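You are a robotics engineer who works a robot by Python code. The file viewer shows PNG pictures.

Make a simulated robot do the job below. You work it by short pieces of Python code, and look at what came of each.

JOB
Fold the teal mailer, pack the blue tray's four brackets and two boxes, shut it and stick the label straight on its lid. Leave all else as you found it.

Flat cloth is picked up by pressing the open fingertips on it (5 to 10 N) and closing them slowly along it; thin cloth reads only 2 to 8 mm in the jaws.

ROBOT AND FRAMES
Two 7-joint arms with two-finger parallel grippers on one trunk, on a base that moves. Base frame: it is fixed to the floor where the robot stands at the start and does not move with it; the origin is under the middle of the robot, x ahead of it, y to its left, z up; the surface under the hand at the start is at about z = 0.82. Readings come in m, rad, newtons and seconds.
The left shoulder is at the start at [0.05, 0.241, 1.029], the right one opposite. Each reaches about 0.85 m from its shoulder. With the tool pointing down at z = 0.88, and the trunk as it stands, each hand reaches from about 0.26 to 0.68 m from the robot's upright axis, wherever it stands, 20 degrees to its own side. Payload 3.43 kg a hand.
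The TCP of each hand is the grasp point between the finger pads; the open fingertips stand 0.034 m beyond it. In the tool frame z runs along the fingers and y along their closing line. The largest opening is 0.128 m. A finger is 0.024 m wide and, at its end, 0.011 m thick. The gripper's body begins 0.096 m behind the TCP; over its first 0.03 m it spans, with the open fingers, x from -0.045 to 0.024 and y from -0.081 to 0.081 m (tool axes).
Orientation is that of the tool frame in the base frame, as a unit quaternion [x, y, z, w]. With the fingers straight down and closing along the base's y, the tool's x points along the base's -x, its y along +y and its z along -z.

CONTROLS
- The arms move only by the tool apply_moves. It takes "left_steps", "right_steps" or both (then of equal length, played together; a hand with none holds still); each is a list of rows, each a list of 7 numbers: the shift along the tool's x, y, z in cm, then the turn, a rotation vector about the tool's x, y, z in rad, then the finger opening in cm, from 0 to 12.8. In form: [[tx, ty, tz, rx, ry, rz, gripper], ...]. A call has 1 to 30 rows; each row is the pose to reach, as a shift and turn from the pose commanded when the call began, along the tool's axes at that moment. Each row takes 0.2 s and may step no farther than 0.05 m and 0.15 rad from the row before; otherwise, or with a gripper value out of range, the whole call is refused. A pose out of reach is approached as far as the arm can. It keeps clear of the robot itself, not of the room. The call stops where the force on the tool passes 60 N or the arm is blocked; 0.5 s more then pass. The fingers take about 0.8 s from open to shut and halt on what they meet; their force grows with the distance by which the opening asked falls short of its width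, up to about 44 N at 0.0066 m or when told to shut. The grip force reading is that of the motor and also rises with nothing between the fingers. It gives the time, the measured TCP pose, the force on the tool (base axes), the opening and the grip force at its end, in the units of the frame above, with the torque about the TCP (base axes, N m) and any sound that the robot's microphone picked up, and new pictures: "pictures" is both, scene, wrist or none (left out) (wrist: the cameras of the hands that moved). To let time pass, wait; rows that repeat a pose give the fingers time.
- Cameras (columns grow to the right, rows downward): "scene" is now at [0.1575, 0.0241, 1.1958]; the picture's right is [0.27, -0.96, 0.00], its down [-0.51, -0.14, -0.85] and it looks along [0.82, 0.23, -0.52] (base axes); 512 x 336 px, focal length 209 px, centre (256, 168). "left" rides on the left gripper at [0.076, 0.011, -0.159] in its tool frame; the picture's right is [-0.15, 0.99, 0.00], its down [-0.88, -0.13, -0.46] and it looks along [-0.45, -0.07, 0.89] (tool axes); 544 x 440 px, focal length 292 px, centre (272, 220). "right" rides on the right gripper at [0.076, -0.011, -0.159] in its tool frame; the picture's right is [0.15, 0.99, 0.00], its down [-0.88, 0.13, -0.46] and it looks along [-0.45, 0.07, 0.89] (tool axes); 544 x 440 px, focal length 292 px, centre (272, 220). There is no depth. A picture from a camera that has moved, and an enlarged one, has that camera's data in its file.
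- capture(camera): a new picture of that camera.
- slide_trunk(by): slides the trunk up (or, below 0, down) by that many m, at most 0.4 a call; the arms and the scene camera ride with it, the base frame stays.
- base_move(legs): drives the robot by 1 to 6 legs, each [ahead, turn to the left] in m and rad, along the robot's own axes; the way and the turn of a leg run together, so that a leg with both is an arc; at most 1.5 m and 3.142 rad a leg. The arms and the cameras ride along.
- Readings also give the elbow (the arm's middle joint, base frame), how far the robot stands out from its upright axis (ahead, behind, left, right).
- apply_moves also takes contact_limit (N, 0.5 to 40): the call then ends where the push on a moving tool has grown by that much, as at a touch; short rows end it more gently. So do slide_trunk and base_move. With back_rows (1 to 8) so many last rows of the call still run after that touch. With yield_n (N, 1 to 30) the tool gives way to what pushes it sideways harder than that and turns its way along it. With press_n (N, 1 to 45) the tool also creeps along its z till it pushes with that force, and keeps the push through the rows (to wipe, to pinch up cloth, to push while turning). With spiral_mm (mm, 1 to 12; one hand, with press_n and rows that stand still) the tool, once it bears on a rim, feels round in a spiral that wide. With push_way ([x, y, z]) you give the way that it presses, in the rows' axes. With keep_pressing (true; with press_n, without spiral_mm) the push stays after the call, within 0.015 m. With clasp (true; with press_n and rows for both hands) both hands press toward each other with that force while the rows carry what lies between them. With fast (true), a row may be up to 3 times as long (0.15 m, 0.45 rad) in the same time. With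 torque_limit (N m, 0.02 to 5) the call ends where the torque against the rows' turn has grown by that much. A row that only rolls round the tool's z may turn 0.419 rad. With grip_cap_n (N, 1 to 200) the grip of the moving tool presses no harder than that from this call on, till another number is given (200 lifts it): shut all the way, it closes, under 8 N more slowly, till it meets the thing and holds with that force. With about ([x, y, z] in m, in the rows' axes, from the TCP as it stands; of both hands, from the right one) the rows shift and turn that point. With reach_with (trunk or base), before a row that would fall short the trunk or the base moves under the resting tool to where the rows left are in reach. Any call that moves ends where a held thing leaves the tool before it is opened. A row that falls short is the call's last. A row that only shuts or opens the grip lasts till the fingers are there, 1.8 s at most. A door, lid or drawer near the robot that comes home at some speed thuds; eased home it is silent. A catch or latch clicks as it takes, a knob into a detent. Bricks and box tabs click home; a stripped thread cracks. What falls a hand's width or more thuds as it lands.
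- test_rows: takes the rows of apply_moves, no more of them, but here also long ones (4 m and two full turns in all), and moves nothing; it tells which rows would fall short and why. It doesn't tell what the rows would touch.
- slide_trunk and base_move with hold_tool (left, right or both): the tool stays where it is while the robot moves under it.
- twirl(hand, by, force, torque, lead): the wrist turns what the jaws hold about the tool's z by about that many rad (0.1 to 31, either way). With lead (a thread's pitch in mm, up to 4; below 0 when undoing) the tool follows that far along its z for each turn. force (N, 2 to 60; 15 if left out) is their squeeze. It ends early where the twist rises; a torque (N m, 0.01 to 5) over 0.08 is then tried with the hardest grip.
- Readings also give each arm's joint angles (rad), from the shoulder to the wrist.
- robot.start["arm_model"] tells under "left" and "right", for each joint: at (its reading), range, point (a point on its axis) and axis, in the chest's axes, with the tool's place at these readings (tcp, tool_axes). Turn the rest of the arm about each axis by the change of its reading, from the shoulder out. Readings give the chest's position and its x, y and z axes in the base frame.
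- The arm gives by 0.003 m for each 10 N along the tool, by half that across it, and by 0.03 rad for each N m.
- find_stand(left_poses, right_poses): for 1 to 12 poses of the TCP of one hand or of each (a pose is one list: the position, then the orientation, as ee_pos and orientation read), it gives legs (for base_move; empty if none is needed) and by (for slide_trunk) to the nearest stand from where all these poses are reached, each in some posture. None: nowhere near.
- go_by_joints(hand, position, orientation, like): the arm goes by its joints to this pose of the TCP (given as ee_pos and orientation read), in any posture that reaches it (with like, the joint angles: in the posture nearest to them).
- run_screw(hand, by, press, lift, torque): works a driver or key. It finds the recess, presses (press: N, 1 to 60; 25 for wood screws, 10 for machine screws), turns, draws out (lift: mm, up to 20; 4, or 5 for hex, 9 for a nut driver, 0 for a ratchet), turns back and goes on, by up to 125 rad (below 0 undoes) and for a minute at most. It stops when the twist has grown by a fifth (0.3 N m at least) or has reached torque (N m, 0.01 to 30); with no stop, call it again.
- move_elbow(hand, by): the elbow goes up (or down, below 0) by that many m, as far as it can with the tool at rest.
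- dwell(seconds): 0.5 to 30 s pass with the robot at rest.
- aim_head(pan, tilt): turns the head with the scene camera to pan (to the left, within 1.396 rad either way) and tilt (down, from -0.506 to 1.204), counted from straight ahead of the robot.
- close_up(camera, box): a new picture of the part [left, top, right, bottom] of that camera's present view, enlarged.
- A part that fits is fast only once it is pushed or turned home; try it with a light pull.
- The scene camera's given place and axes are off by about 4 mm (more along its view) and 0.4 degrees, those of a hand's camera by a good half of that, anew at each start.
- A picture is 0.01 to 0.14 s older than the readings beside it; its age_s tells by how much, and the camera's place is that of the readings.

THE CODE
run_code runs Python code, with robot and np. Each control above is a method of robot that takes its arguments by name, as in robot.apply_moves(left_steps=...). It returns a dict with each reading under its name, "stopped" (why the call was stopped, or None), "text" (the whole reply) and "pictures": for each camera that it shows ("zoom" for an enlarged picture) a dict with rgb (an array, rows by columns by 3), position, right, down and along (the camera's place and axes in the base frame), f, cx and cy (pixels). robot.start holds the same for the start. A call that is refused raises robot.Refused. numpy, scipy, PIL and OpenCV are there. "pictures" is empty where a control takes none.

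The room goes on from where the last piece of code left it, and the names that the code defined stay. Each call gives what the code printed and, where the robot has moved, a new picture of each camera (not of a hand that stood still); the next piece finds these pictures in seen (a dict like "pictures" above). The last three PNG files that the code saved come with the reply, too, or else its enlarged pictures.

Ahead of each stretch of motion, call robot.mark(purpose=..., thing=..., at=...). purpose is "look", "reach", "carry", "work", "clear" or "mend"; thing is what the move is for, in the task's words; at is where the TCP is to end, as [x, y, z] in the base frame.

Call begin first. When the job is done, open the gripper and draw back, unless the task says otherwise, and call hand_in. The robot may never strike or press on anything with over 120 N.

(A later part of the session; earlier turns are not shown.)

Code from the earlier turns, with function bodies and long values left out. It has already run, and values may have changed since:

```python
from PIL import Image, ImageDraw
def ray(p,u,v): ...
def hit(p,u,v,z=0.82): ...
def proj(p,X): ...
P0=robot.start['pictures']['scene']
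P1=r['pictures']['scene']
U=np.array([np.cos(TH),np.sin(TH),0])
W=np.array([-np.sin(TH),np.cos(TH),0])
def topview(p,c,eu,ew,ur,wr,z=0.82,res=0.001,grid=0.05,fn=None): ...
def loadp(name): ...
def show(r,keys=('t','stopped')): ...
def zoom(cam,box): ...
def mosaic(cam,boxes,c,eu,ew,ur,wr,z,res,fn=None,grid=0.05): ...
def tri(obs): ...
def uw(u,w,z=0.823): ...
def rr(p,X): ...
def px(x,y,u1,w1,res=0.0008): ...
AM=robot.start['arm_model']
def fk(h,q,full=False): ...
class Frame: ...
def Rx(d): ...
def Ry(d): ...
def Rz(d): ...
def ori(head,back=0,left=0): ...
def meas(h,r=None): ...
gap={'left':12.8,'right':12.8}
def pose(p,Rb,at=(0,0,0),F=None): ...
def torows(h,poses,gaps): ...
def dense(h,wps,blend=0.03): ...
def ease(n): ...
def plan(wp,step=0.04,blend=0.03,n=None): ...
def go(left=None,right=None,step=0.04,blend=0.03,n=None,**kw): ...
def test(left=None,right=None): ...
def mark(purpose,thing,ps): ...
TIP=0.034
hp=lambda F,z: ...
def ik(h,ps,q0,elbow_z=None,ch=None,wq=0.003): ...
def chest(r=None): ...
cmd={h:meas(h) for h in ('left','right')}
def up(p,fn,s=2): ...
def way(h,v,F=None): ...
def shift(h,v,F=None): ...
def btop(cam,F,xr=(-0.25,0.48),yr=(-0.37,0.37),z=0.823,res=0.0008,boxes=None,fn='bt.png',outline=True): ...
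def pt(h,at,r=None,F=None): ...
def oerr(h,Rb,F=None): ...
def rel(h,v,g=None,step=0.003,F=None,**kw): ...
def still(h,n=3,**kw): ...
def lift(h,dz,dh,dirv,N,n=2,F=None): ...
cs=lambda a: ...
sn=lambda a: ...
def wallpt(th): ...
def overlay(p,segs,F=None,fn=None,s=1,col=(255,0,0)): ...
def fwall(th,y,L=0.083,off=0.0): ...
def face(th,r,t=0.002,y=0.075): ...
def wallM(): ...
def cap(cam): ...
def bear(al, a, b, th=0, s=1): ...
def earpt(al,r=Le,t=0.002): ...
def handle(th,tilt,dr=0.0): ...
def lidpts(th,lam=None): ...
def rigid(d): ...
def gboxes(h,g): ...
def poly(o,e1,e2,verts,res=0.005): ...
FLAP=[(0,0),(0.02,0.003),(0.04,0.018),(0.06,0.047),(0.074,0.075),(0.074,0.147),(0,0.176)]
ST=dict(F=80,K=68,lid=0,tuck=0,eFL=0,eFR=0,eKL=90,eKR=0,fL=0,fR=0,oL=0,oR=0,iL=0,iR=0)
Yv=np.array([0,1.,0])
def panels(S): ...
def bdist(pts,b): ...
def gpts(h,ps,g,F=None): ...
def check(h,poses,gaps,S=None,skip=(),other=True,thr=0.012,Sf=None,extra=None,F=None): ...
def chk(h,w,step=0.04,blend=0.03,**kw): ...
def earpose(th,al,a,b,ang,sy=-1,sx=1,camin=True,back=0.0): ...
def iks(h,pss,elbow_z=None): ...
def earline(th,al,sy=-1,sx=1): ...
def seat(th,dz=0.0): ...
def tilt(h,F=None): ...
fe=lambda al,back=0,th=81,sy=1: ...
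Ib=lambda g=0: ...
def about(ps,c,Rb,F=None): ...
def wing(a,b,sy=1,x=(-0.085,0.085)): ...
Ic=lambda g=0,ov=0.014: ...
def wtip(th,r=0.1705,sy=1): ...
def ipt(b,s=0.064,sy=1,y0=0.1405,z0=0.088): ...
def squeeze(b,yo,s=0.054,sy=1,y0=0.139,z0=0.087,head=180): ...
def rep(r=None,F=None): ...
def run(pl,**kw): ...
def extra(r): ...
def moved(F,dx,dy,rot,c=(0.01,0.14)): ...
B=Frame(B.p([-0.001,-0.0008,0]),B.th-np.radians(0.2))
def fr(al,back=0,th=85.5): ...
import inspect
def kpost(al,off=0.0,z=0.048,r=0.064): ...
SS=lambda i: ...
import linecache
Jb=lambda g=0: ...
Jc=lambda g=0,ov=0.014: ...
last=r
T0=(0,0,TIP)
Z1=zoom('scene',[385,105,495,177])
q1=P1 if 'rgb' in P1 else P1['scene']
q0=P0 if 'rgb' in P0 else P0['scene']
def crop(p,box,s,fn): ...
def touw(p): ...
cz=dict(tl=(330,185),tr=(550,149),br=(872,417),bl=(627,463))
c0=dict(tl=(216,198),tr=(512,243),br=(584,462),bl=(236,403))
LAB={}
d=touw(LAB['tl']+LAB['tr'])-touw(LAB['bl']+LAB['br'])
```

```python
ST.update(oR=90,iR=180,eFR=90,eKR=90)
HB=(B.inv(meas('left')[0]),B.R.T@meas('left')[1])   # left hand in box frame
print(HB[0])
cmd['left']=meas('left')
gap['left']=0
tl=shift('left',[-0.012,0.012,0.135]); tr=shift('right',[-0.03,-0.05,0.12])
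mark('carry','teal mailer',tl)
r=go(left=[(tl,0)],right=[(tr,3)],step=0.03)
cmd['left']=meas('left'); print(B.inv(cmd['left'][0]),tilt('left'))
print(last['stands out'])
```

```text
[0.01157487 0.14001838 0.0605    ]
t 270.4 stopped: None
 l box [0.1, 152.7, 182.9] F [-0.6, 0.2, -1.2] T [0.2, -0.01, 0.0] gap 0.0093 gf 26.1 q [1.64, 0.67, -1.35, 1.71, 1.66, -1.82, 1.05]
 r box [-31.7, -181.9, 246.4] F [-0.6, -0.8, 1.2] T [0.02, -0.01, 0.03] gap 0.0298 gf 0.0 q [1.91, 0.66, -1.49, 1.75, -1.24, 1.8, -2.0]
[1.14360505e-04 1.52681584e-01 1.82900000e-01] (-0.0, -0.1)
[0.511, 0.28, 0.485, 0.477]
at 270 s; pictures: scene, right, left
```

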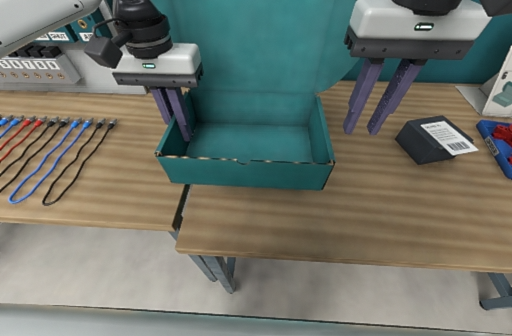

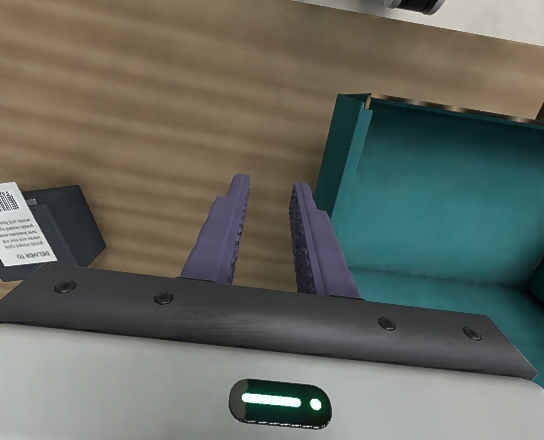

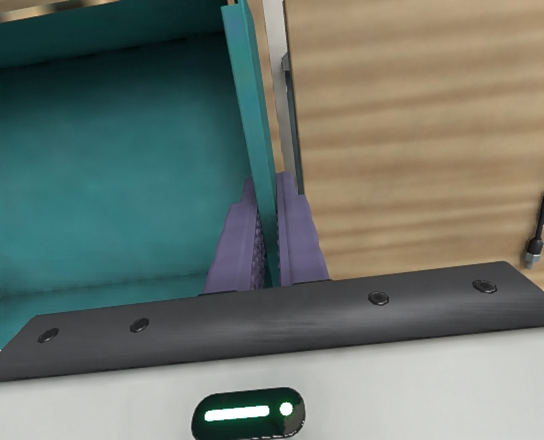

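```python
def boxlines(F=None):
    o=[[(-0.093,-0.146,0),(-0.093,0.146,0)],[(-0.099,-0.141,0.085),(-0.099,0.141,0.085)],[(0.09,-0.1357,0.003),(0.09,0.1357,0.003)]]
    for s in (1,-1): o+=[[(-0.085,s*0.1357,0.087),(0.085,s*0.1357,0.087)],[(-0.092,s*0.146,0.087),(0.092,s*0.146,0.087)],[(-0.085,s*0.1357,0.003),(0.085,s*0.1357,0.003)]]
    return o
def heldframe(h='left',H=None):
    H=H or HB; p,Rm=meas(h); Rw=Rm@H[1].T; return p-Rw@H[0],Rw
o,Rw=heldframe()
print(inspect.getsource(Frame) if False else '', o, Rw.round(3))
Fh=Frame(o,np.arctan2(Rw[1,0],Rw[0,0]))
overlay(zoom('scene',[140,80,350,205]),boxlines(),F=Fh,fn='a.png',s=2)
x,y,hd=last['robot x, y, heading']; pos=np.array([x,y,0]); u0,w0=pos@U,pos@W; th0=hd+np.radians(22.3)
def simu(legs,s):
    u,w,t=s
    for d,a in legs:
        if abs(a)<1e-9: u+=d*np.cos(t); w+=d*np.sin(t)
        else: r_=d/a; u+=r_*(np.sin(t+a)-np.sin(t)); w-=r_*(np.cos(t+a)-np.cos(t)); t+=a
        print('  ',round(u,3),round(w,3),round(np.degrees(t),1))
a1=-np.pi/2-th0; a3=np.radians(107)
legs=[[0.07*a1,a1],[0.432,0],[0.08*a3,a3]]
print(u0,w0,np.degrees(th0)); simu(legs,(u0,w0,th0))
```

```text
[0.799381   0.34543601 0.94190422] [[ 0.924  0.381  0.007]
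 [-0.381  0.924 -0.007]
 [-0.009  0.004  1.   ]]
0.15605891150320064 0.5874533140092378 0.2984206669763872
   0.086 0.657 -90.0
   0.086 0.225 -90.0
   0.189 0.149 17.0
at 270 s; pictures: a.png
```

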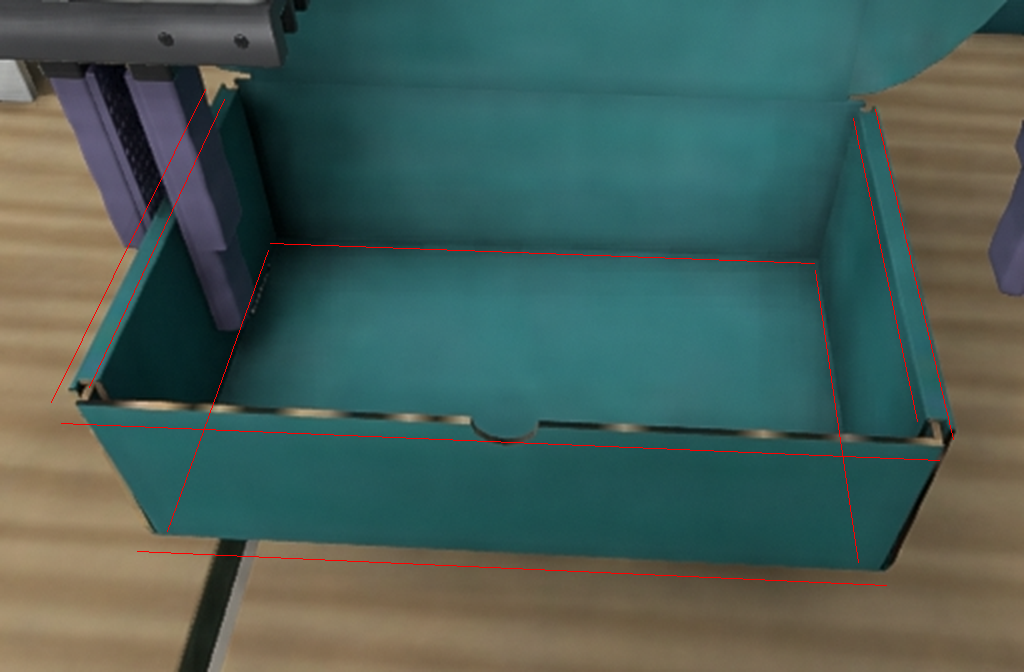

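```python
robot.mark(purpose='carry',thing='teal mailer',at=[float(v) for v in uw(0.56,0.46,1.0)])
r=robot.base_move(legs=[[float(a),float(b)] for a,b in legs]); last=r; extra(r); rep(r)
for h in ('left','right'): cmd[h]=meas(h)
x,y,hd=last['robot x, y, heading']; pos=np.array([x,y,0]); print(pos@U,pos@W,np.degrees(hd)+22.3)
o,Rw=heldframe(); print(touw(o),np.degrees(np.arctan2(Rw[1,0],Rw[0,0]))+22.3)
```

```text
EXTRA 281.4 cut short: leg 3
t 281.4 stopped: None
 l box [-36.5, -148.3, 183.0] F [-0.4, -0.2, -1.4] T [0.21, 0.08, 0.01] gap 0.0093 gf 26.3 q [1.64, 0.67, -1.35, 1.7, 1.66, -1.83, 1.05]
 r box [39.2, -476.2, 246.8] F [0.1, 0.6, -0.7] T [0.03, -0.02, 0.05] gap 0.0298 gf 0.0 q [1.91, 0.66, -1.49, 1.75, -1.24, 1.8, -1.99]
0.20002827327889752 0.1505625779835836 18.4038869931104
[0.6143959  0.32522817 0.12209891] 18.23609456495856
at 281 s; pictures: scene, right, left
```

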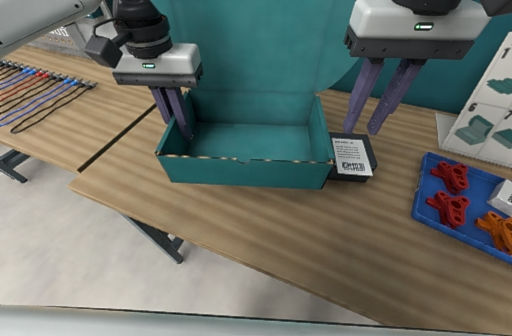

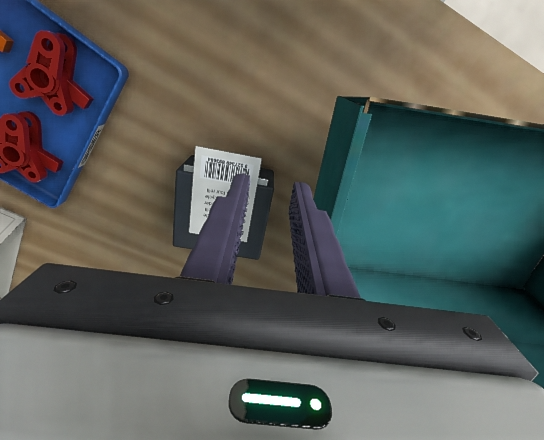

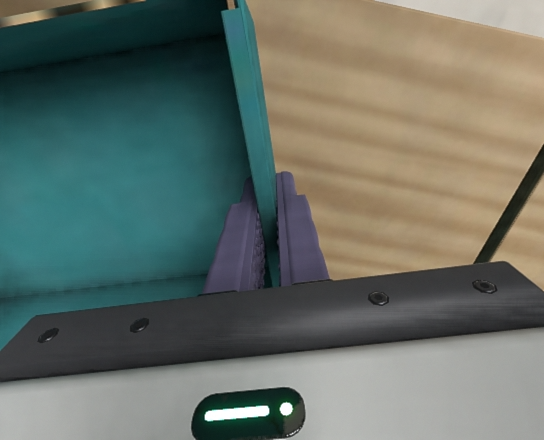

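```python
print(last['text'])
PS2=cap('scene'); PR2=cap('right')
ZL_r=zoom('right',[165,135,285,265]); up(ZL_r,'a.png',1)
ZL_s=zoom('scene',[315,122,395,190]); up(ZL_s,'b.png',2)
ZT_r=zoom('right',[0,10,150,210]); up(ZT_r,'c.png',2)
ZT_s=zoom('scene',[405,145,512,265])
```

```text
t: 281.4
left_ee_pos: [0.7142, 0.2063, 1.003]
left_orientation: [0.035, 0.999, 0.001, -0.003]
left_force: [-0.4, 0.0, -1.4]
left_torque: [0.22, -0.01, 0.01]
left_finger_gap: 0.0093
left_grip_force: 26.3
left_joint angles: [1.635, 0.67, -1.347, 1.705, 1.663, -1.827, 1.049]
left_elbow: [0.5702, 0.4598, 1.1595]
right_ee_pos: [0.6578, -0.1254, 1.0668]
right_orientation: [0.038, 0.999, 0.001, -0.002]
right_force: [0.3, 0.5, -0.7]
right_torque: [0.02, -0.03, 0.05]
right_finger_gap: 0.0298
right_grip_force: 0.0
right_joint angles: [1.909, 0.658, -1.487, 1.749, -1.244, 1.803, -1.993]
right_elbow: [0.5033, -0.3696, 1.2268]
trunk travel left (down, up): [-0.312, 0.089]
robot x, y, heading: [0.2422, 0.0634, -0.068]
stands out: [0.512, 0.28, 0.485, 0.477]
chest position: [0.2401, 0.0623, 1.1403]
chest axes: [[0.9977, -0.0685, 0.0], [0.0685, 0.9977, 0.0002], [0.0, -0.0002, 1.0]]
head pan, tilt: [0.049, 0.901]
cut short: leg 3
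at 281 s; pictures: a.png, b.png, c.png
```

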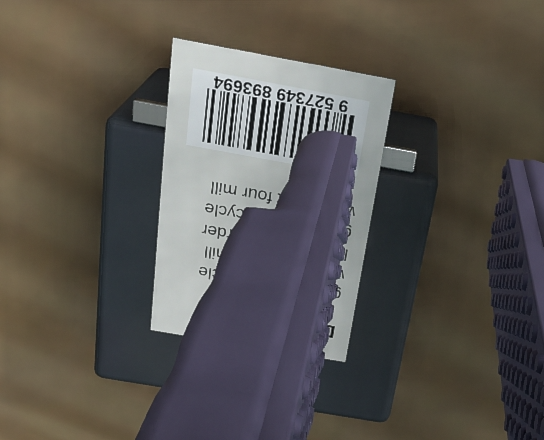

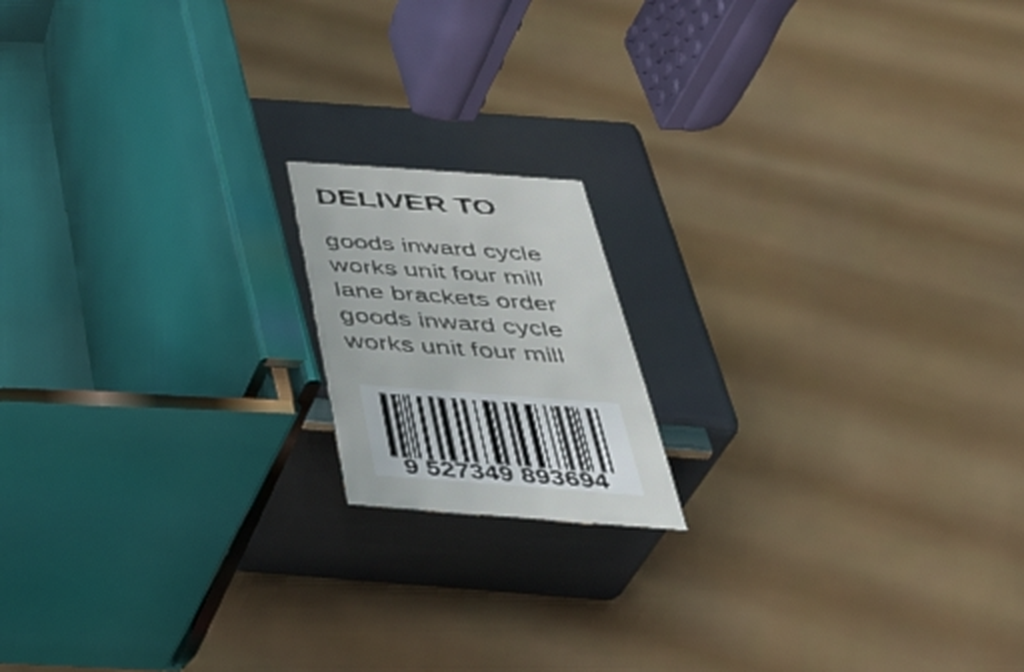

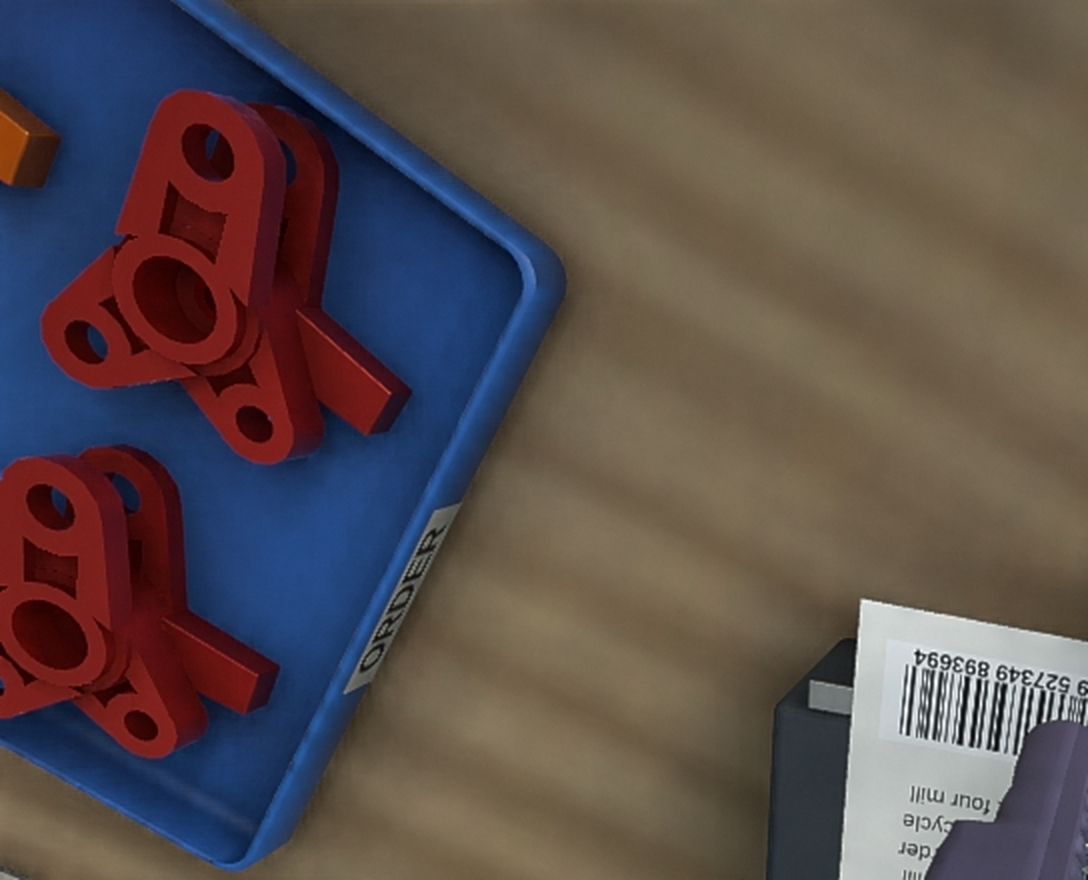

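```python
thB=np.radians(18.3-22.3)
B=Frame(uw(0.592,0.332,0.82),thB)
tgt=(B.p(HB[0]+np.array([0,0,0.001])),B.R@HB[1])
mark('carry','teal mailer',tgt)
go(left=[((tgt[0]+np.array([0,0,0.06]),tgt[1]),0),((tgt[0]+np.array([0,0,0.008]),tgt[1]),0)],step=0.03)
rel('left',[0,0,-0.012],step=0.003,contact_limit=3)
```

```text
t 283.6 stopped: None
 l box [11.3, 138.9, 69.0] F [0.2, -0.2, -1.7] T [0.21, 0.01, -0.01] gap 0.0093 gf 26.0 q [1.48, 0.78, -1.51, 1.87, 1.5, -1.58, 1.08]
 r box [-1.3, -208.1, 246.8] F [0.4, 0.1, 0.5] T [-0.0, 0.01, 0.02] gap 0.0298 gf 0.0 q [1.91, 0.66, -1.49, 1.75, -1.24, 1.8, -1.99]
t 285.3 stopped: stopped in row 6 (left hand): the force on the tool changed by as much as was asked; the commanded pose now lies on the row's line, as far along as the tool got
 l box [12.5, 140.6, 60.6] F [-0.6, 0.2, 0.2] T [0.06, -0.07, -0.04] gap 0.0093 gf 26.2 q [1.47, 0.78, -1.52, 1.86, 1.49, -1.56, 1.07]
 r box [-1.4, -208.2, 246.7] F [-1.3, 0.6, -0.3] T [0.0, -0.01, 0.01] gap 0.0298 gf 0.2 q [1.91, 0.66, -1.49, 1.75, -1.24, 1.8, -1.99]
at 285 s; pictures: scene, left
```

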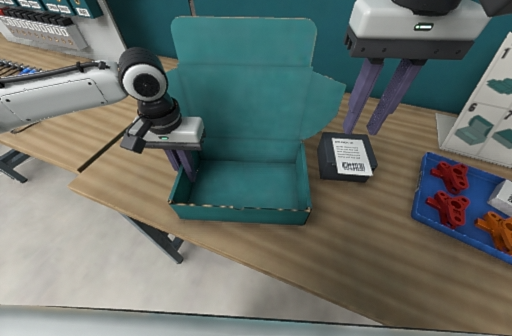

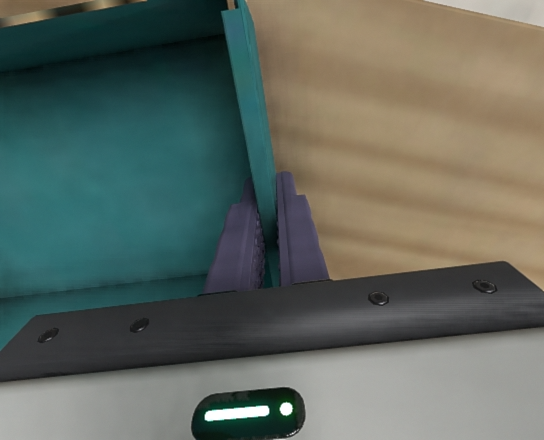

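```python
cmd['left']=meas('left')
mark('clear','teal mailer',pose([0.006,0.141,0.096],ori(180),T0))
run({'left':([cmd['left']]*2,[1.4,2.0])},grip_cap_n=200); rep()
up(zoom('scene',[165,175,205,215]),'a.png',2)
w=[(pose([0.006,0.141,0.094],ori(180),T0),1.9),(pose([0.002,0.136,0.100],ori(180),T0),0),(pose([0.0,0.1322,0.094],ori(180),T0),0)]
mark('work','left inner wall of the teal mailer',pose([0.0,0.1322,0.086],ori(180),T0))
go(left=w,blend=0.004,step=0.02)
rel('left',[0,0,-0.010],step=0.002,contact_limit=3); print(pt('left',T0))
r=still('left',6,press_n=28,push_way=way('left',[0,0,-1])); rep(); print(pt('left',T0))
up(zoom('scene',[165,175,205,215]),'b.png',2)
```

```text
t 286.1 stopped: None
 l box [12.9, 139.6, 60.7] F [0.1, -0.5, -0.3] T [0.02, 0.02, 0.0] gap 0.0199 gf 0.0 q [1.47, 0.78, -1.52, 1.86, 1.49, -1.56, 1.08]
 r box [-1.4, -208.2, 246.8] F [0.7, -0.4, -0.5] T [0.01, 0.02, 0.04] gap 0.0298 gf 0.1 q [1.91, 0.66, -1.49, 1.75, -1.24, 1.8, -1.99]
t 287.6 stopped: None
 l box [-1.6, 131.6, 127.5] F [-0.4, 0.7, -0.1] T [0.01, 0.0, 0.01] gap 0.0001 gf 34.0 q [1.57, 0.77, -1.43, 1.9, 1.62, -1.7, 1.14]
 r box [-1.2, -208.1, 246.7] F [-0.1, -1.1, -0.9] T [0.0, -0.01, 0.0] gap 0.0298 gf 0.1 q [1.91, 0.66, -1.49, 1.75, -1.24, 1.8, -1.99]
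t 289.6 stopped: stopped in row 7 (left hand): the force on the tool changed by as much as was asked; the commanded pose now lies on the row's line, as far along as the tool got
 l box [-1.0, 130.9, 120.0] F [-0.7, -0.6, 0.3] T [0.01, 0.02, -0.02] gap 0.0001 gf 34.2 q [1.56, 0.77, -1.44, 1.9, 1.6, -1.69, 1.14]
 r box [-1.4, -208.2, 246.7] F [0.3, 0.1, -0.7] T [0.03, 0.0, 0.0] gap 0.0298 gf 0.2 q [1.91, 0.66, -1.49, 1.75, -1.24, 1.8, -1.99]
[ -1.  130.7  86. ]
t 290.9 stopped: None
 l box [0.7, 129.5, 118.5] F [-2.5, 1.1, 28.2] T [0.22, 0.13, 0.02] gap 0.0001 gf 33.6 q [1.55, 0.77, -1.44, 1.9, 1.59, -1.68, 1.14]
 r box [-3.2, -208.5, 247.4] F [-0.2, 0.9, -0.5] T [-0.01, 0.01, 0.04] gap 0.0298 gf 0.0 q [1.91, 0.66, -1.49, 1.75, -1.25, 1.8, -1.99]
[  1.  129.4  84.5]
at 291 s; pictures: scene, left, a.png, b.png
```

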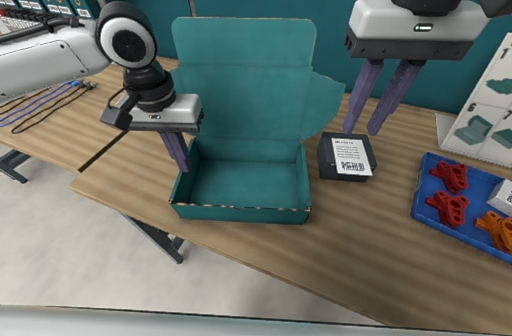

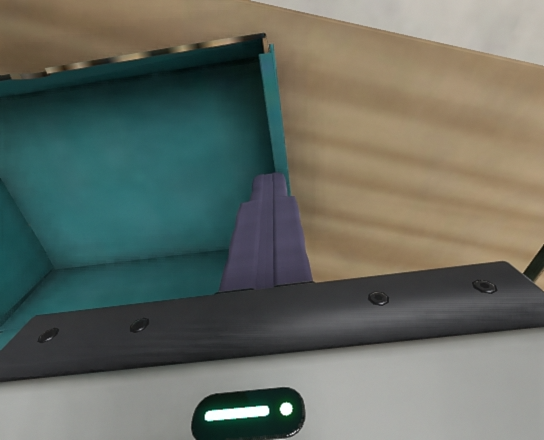

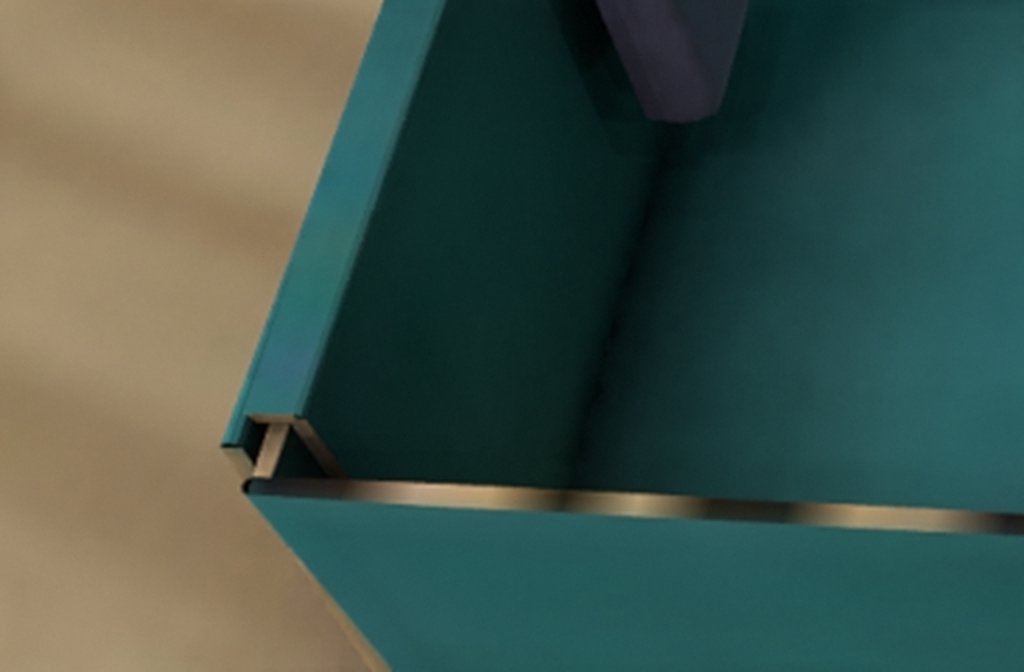

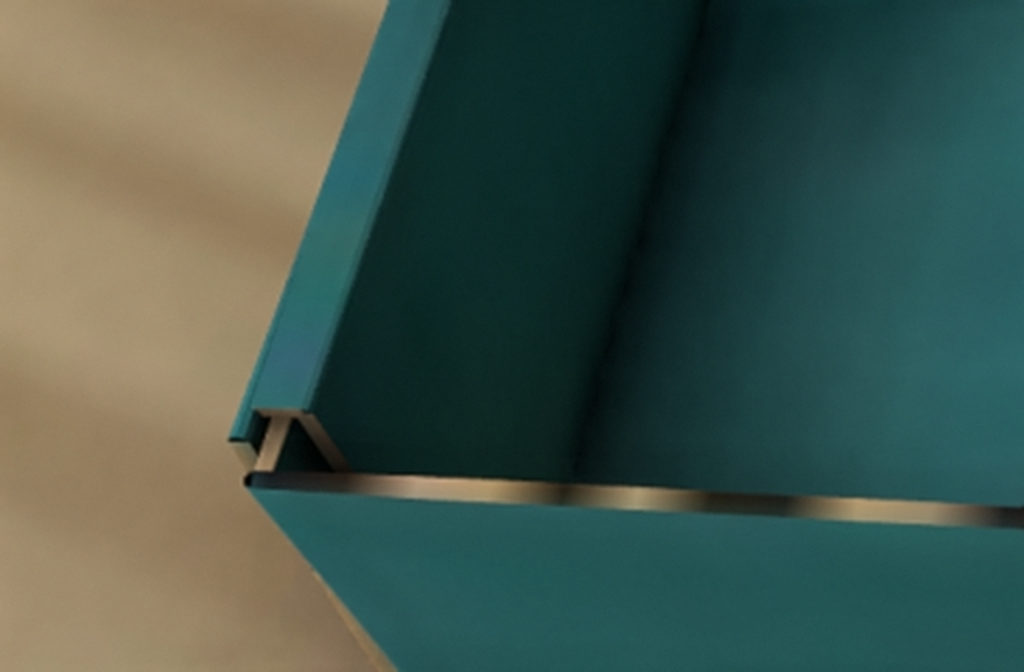

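```python
print(FLAP, AM['left']['range'], AM['right']['range'])
def lidfr(K=None,la=None):
    K=ST['K'] if K is None else K; la=K+ST['lid'] if la is None else la
    return np.array([0.0915+0.084*cs(K),0,0.002+0.084*sn(K)]),np.array([cs(la),0,sn(la)]),np.array([-sn(la),0,cs(la)])
def flp(al,sy,camin=True,d=0.05,s=0.135,back=0,K=None,la=None):
    o,eb,n=lidfr(K,la); ea=sy*Yv*cs(al)+n*sn(al); z=-eb; x=-ea if camin else ea
    return pose(o+sy*0.131*Yv+d*ea+s*eb-z*back,np.c_[x,np.cross(z,x),z],(0,0,TIP))
for h,sy in (('left',1),('right',-1)):
    for ci in (True,False):
        print(h,ci); iks(h,[pose([0.05,sy*0.2,0.3],ori(180+sy*(45 if ci else -45)))]+[flp(a,sy,ci) for a in (0,50,100,145)])
```

```text
[(0, 0), (0.02, 0.003), (0.04, 0.018), (0.06, 0.047), (0.074, 0.075), (0.074, 0.147), (0, 0.176)] [[-1.15192, 2.96706], [-0.40143, 2.56563], [-2.56563, 2.56563], [0.03491, 2.51327], [-2.86234, 2.86234], [-2.00713, 2.00713], [-3.00197, 3.00197]] [[-1.15192, 2.96706], [-0.40143, 2.56563], [-2.56563, 2.56563], [0.03491, 2.51327], [-2.86234, 2.86234], [-2.00713, 2.00713], [-3.00197, 3.00197]]
left True
   [ 1.96  0.73 -1.47  1.45  1.84 -1.96  1.57] 0.0 0.0 [0.28 0.43 0.1 ]
   [ 1.88  0.51 -1.58  1.08  1.8  -1.9   2.17] 0.0 0.0 [0.32 0.37 0.09]
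   [ 2.37  0.4  -2.41  1.3   2.44 -1.5   2.95] 0.0001 0.0 [0.26 0.35 0.2 ]
   [ 1.88  0.02 -2.52  0.08  2.55 -1.96  2.95] 0.1223 0.406 [0.35 0.24 0.08]
   [ 1.87  0.17 -2.52  0.08  2.52 -1.96  2.95] 0.1943 1.042 [0.35 0.28 0.08]
left False
   [ 1.96  0.73 -1.47  1.45  1.84 -1.96  0.  ] 0.0 0.0 [0.28 0.43 0.1 ]
   [ 1.85  0.51 -1.51  1.08  1.75 -1.93 -0.96] 0.0 0.0 [0.32 0.37 0.08]
   [ 1.9   0.58 -1.55  1.3   1.85 -1.9   0.07] 0.0 0.0 [0.31 0.39 0.09]
   [ 1.95  0.52 -1.62  1.33  1.93 -1.84  1.03] 0.0 0.0 [0.31 0.38 0.1 ]
   [ 1.98  0.39 -1.71  1.19  1.98 -1.79  1.78] 0.0 0.0 [0.32 0.34 0.11]
right True
   [ 2.02  0.5  -1.56  1.4  -1.21  1.86 -1.4 ] 0.0 0.0 [ 0.3  -0.37  0.12]
   [ 1.93  0.29 -1.67  1.   -1.22  1.83 -0.84] 0.0 0.0 [ 0.33 -0.31  0.1 ]
   [ 2.02  0.34 -1.76  1.21 -1.1   1.75  0.17] 0.0 0.0 [ 0.32 -0.33  0.13]
   [ 2.09  0.24 -1.87  1.19 -0.97  1.67  1.08] 0.0 0.0 [ 0.32 -0.29  0.15]
   [ 2.1   0.08 -1.97  0.99 -0.88  1.66  1.78] 0.0 0.0 [ 0.32 -0.25  0.15]
right False
   [ 1.93  0.5  -1.42  1.4  -1.29  1.93 -2.94] 0.0 0.0 [ 0.31 -0.37  0.1 ]
   [ 1.67  0.42 -1.2   1.76 -1.49  1.96 -2.95] 0.1298 0.436 [ 0.34 -0.35  0.04]
   [ 1.79  0.34 -1.37  1.21 -1.39  1.96 -2.9 ] 0.0 0.0 [ 0.34 -0.32  0.07]
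   [ 1.83  0.25 -1.42  1.19 -1.33  1.91 -1.96] 0.0 0.0 [ 0.34 -0.3   0.08]
   [ 1.86  0.12 -1.48  0.99 -1.32  1.88 -1.25] 0.0 0.0 [ 0.35 -0.26  0.09]
at 291 s; pictures: none, as the robot has not moved
```

```python
cmd['left']=meas('left')
park=pose([0.0,0.25,0.23],ori(135))
mark('clear','teal mailer',park)
go(left=[(shift('left',[0,0.01,0.06]),0),(park,3.0)],step=0.04)
cmd['left']=(meas('left')[0],cmd['left'][1])
PB=cap('scene'); ZB=zoom('scene',[155,125,325,237]); 
robot.mark(purpose='look',thing="blue tray's brackets and boxes",at=last['right_ee_pos'])
r=robot.aim_head(pan=-0.7,tilt=0.8); last=r
up(r['pictures']['scene'],'a.png',2)
overlay(ZB,boxlines(),fn='b.png',s=2)
```

```text
t 293.7 stopped: None
 l box [-0.4, 251.9, 217.3] F [0.1, -0.7, -0.4] T [-0.02, 0.02, 0.04] gap 0.0329 gf 0.1 q [1.75, 1.02, -1.38, 1.81, 1.75, -1.89, 0.03]
 r box [-1.0, -207.7, 246.1] F [0.2, 0.0, 0.3] T [0.01, -0.01, -0.01] gap 0.0298 gf 0.0 q [1.91, 0.66, -1.49, 1.75, -1.25, 1.8, -1.99]
at 295 s; pictures: scene, left, a.png, b.png
```

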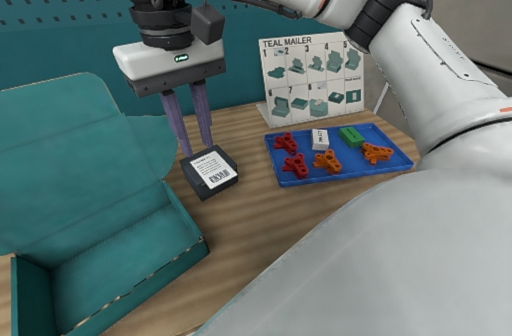

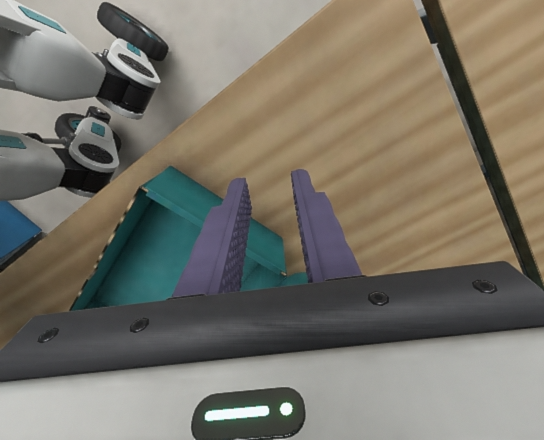

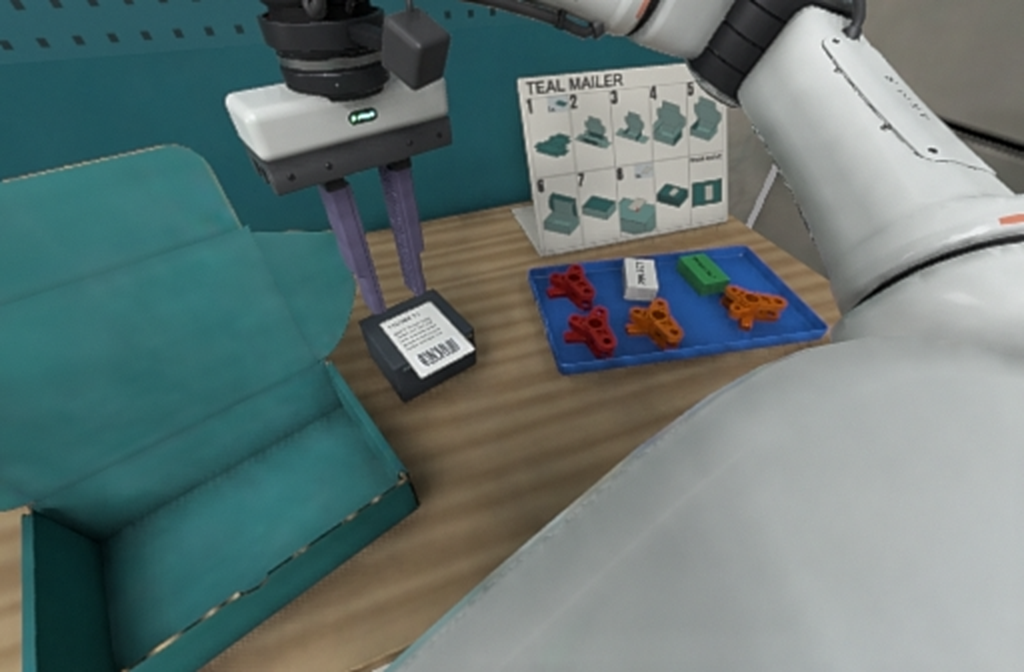

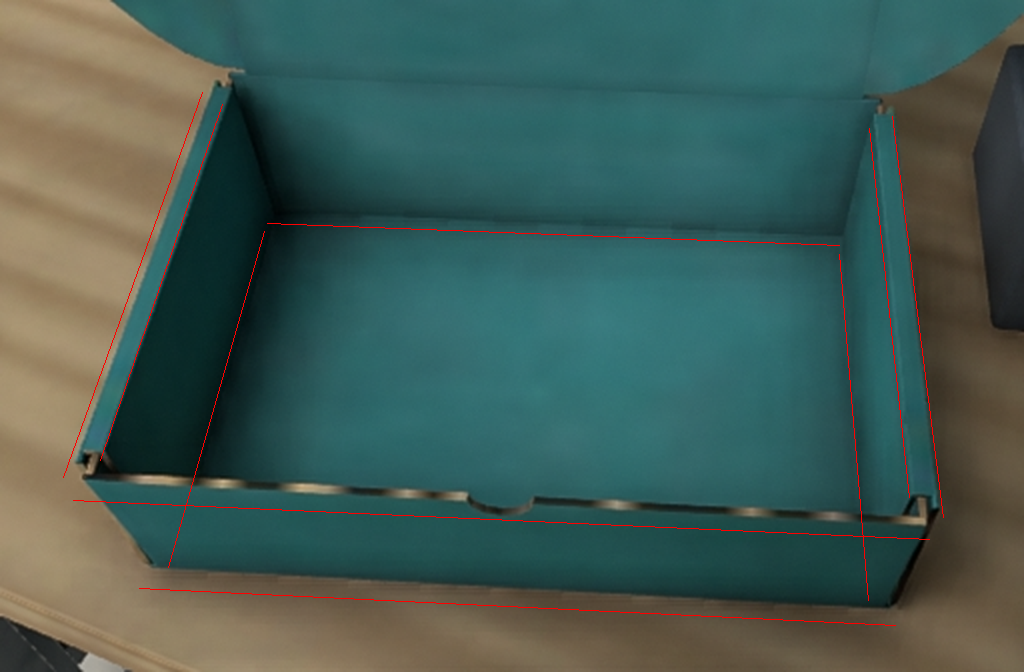

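```python
PS3=cap('scene')
ZA=zoom('scene',[265,125,350,185]); up(ZA,'a.png',2)
ZC=zoom('scene',[325,118,410,178]); up(ZC,'b.png',2)
up(zoom('scene',[255,30,370,130]),'c.png',2)
PL3=cap('left'); print(touw(hit(PL3,42,233,0.0)),touw(hit(PL3,42,233,0.3)),touw(hit(q1,468,308,0.0)),touw(hit(q1,468,308,0.3)))
```

```text
[ 0.36247516 -0.65703467 -0.82      ] [ 0.38449998 -0.33812931 -0.52      ] [ 0.51955445 -1.17138553 -0.82      ] [ 0.4279682  -0.87457843 -0.52      ]
at 295 s; pictures: a.png, b.png, c.png
```

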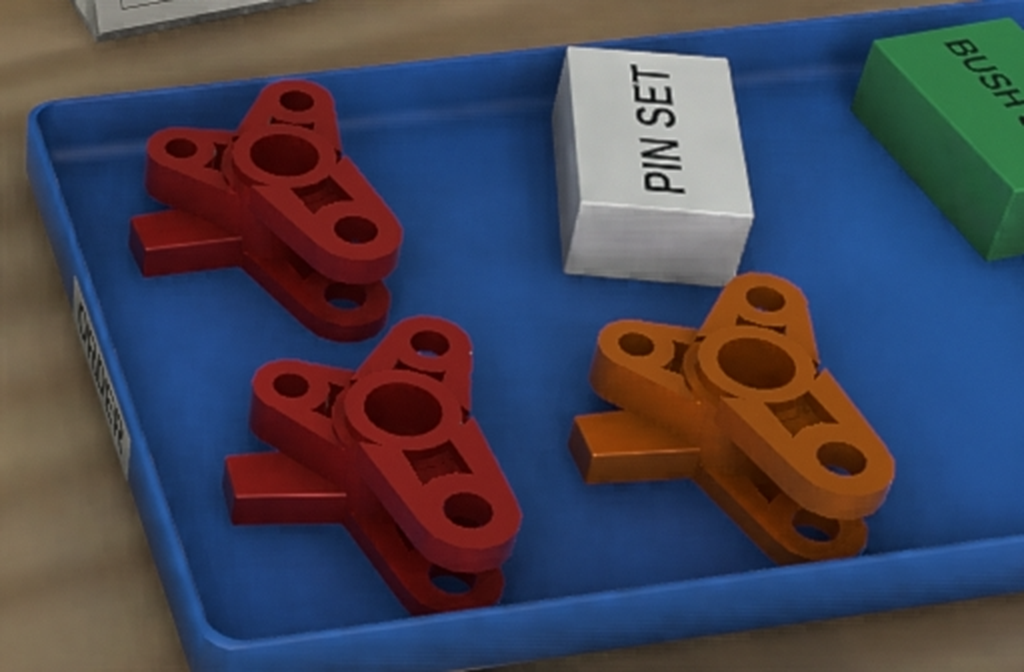

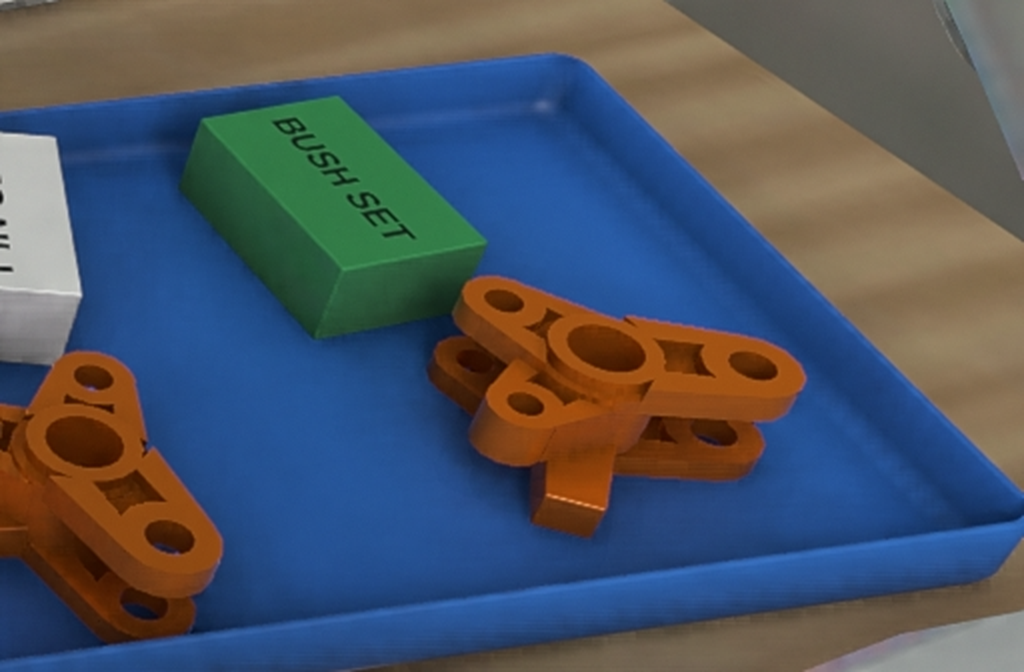

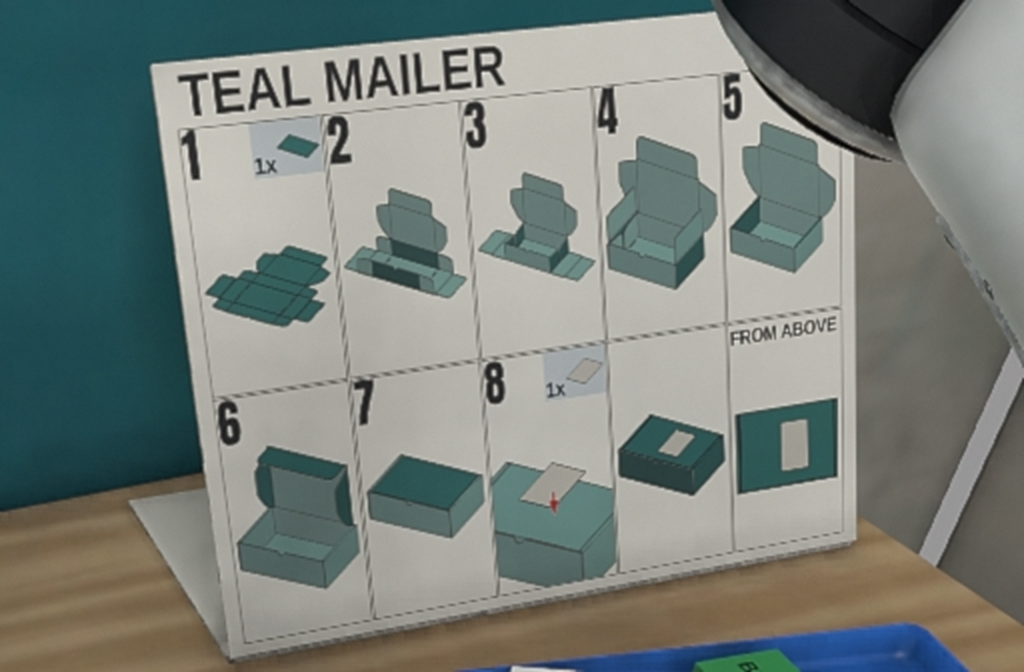

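```python
ZK=zoom('scene',[322,84,354,108]); up(ZK,'a.png',2)
```

```text
at 295 s; pictures: a.png
```

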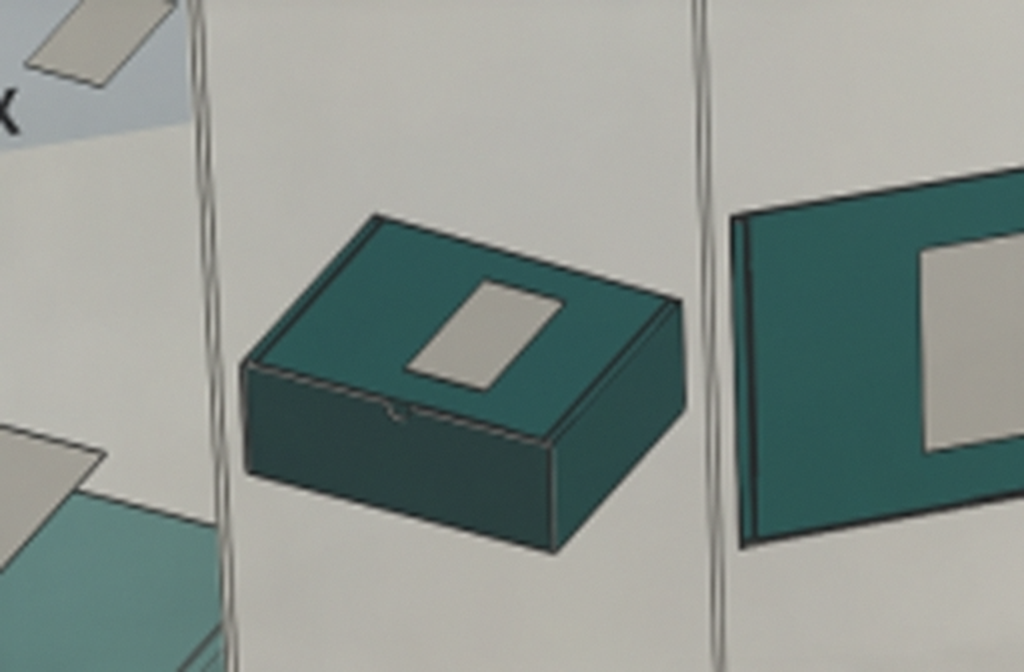

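```python
ZK=zoom('scene',[340,82,372,106]); up(ZK,'a.png',2)
```

```text
at 295 s; pictures: a.png
```

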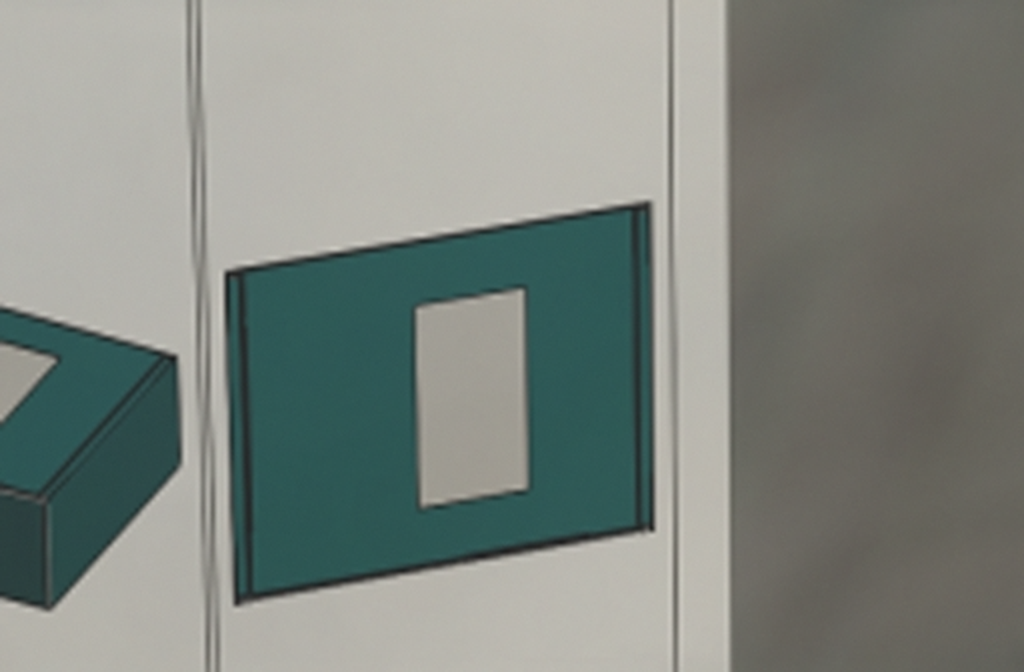

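```python
import cv2
src=np.float32([(226,271),(652,202),(654,530),(235,605)]); dst=np.float32([(93,146),(93,-146),(-93,-146),(-93,146)])
H=cv2.getPerspectiveTransform(src,dst)
L=cv2.perspectiveTransform(np.float32([[(415,306),(525,288),(528,490),(420,509)]]),H)[0]; print(L.round(1),L.mean(0))
# red bracket 1 (near) from scene zoom ZA and wrist zoom ZT_r
fe=dict(hub=((402,407),(173,299)),long=((467,509),(208,153)),short=((429,343),(85,342)),mid=((290,384),(252,423)),st1=((227,457),(387,396)),st2=((233,497),(412,392)))
RB1={}
for k,(a,b) in fe.items():
    X,e=tri([(ZA['position'],ray(ZA,a[0]/2,a[1]/2)),(ZT_r['position'],ray(ZT_r,b[0]/2,b[1]/2))]); RB1[k]=X; print(k,touw(X).round(4),np.round(e,4))
fe=dict(hub=((283,153),(50,629)),long=((356,229),(50,506)),mid=((180,148),(139,724)))
RB2={}
for k,(a,b) in fe.items():
    X,e=tri([(ZA['position'],ray(ZA,a[0]/2,a[1]/2)),(ZT_r['position'],ray(ZT_r,b[0]/2,b[1]/2))]); RB2[k]=X; print(k,touw(X).round(4),np.round(e,4))
cz=dict(tl=(287,161),tr=(583,181),br=(688,530),bl=(348,504)); cr=dict(tl=(345,361),tr=(151,331),br=(173,38),bl=(395,80))
for k in cz:
    X,e=tri([(ZL_s['position'],ray(ZL_s,cz[k][0]/2,cz[k][1]/2)),(ZL_r['position'],ray(ZL_r,*cr[k]))]); print(k,touw(X).round(4),np.round(e,4),touw(LAB[k]).round(4)); LAB[k+'2']=X
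```

```text
[[ 56.8  18.8]
 [ 56.7 -57.1]
 [-57.3 -57.4]
 [-57.3  17.8]] [ -0.31796265 -19.4474    ]
hub [ 0.711  -0.1385  0.036 ] [0.0028 0.0028]
long [ 0.6729 -0.1357  0.0347] [0.003 0.003]
short [ 0.7334 -0.1605  0.0325] [0.0027 0.0027]
mid [ 0.7358 -0.119   0.0299] [0.0025 0.0025]
st1 [ 0.7094 -0.0843  0.0385] [0.0039 0.0039]
st2 [ 0.7114 -0.0881  0.0197] [0.0046 0.0046]
hub [ 0.8155 -0.1575  0.04  ] [0.0027 0.0027]
long [ 0.7815 -0.1638  0.0351] [0.0028 0.0028]
mid [ 0.8408 -0.1372  0.0301] [0.0023 0.0023]
tl [0.7799 0.1576 0.0795] [0.0002 0.0002] [0.7782 0.1587 0.0803]
tr [0.7988 0.0854 0.0811] [0.001 0.001] [0.7995 0.0842 0.0803]
br [0.6912 0.0552 0.0789] [0.0013 0.0013] [0.6912 0.0525 0.078 ]
bl [0.6722 0.1276 0.0773] [0.0008 0.0008] [0.6706 0.1268 0.0769]
at 295 s; pictures: none, as the robot has not moved
```

```python
LSPOT=np.array([0.0,-0.0195])
O=np.zeros(3)
topview(ZT_r,O,U,W,(0.645,0.87),(-0.22,-0.06),z=0.82+0.035,res=0.00025,grid=0.02,fn='a.png')
im1=topview(ZA,O,U,W,(0.63,0.87),(-0.33,-0.06),z=0.82+0.035,res=0.0003,grid=0.02,fn='b.png')
im2=topview(ZC,O,U,W,(0.60,0.84),(-0.50,-0.25),z=0.82+0.035,res=0.0003,grid=0.02,fn='c.png')
```

```text
at 295 s; pictures: a.png, b.png, c.png
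```

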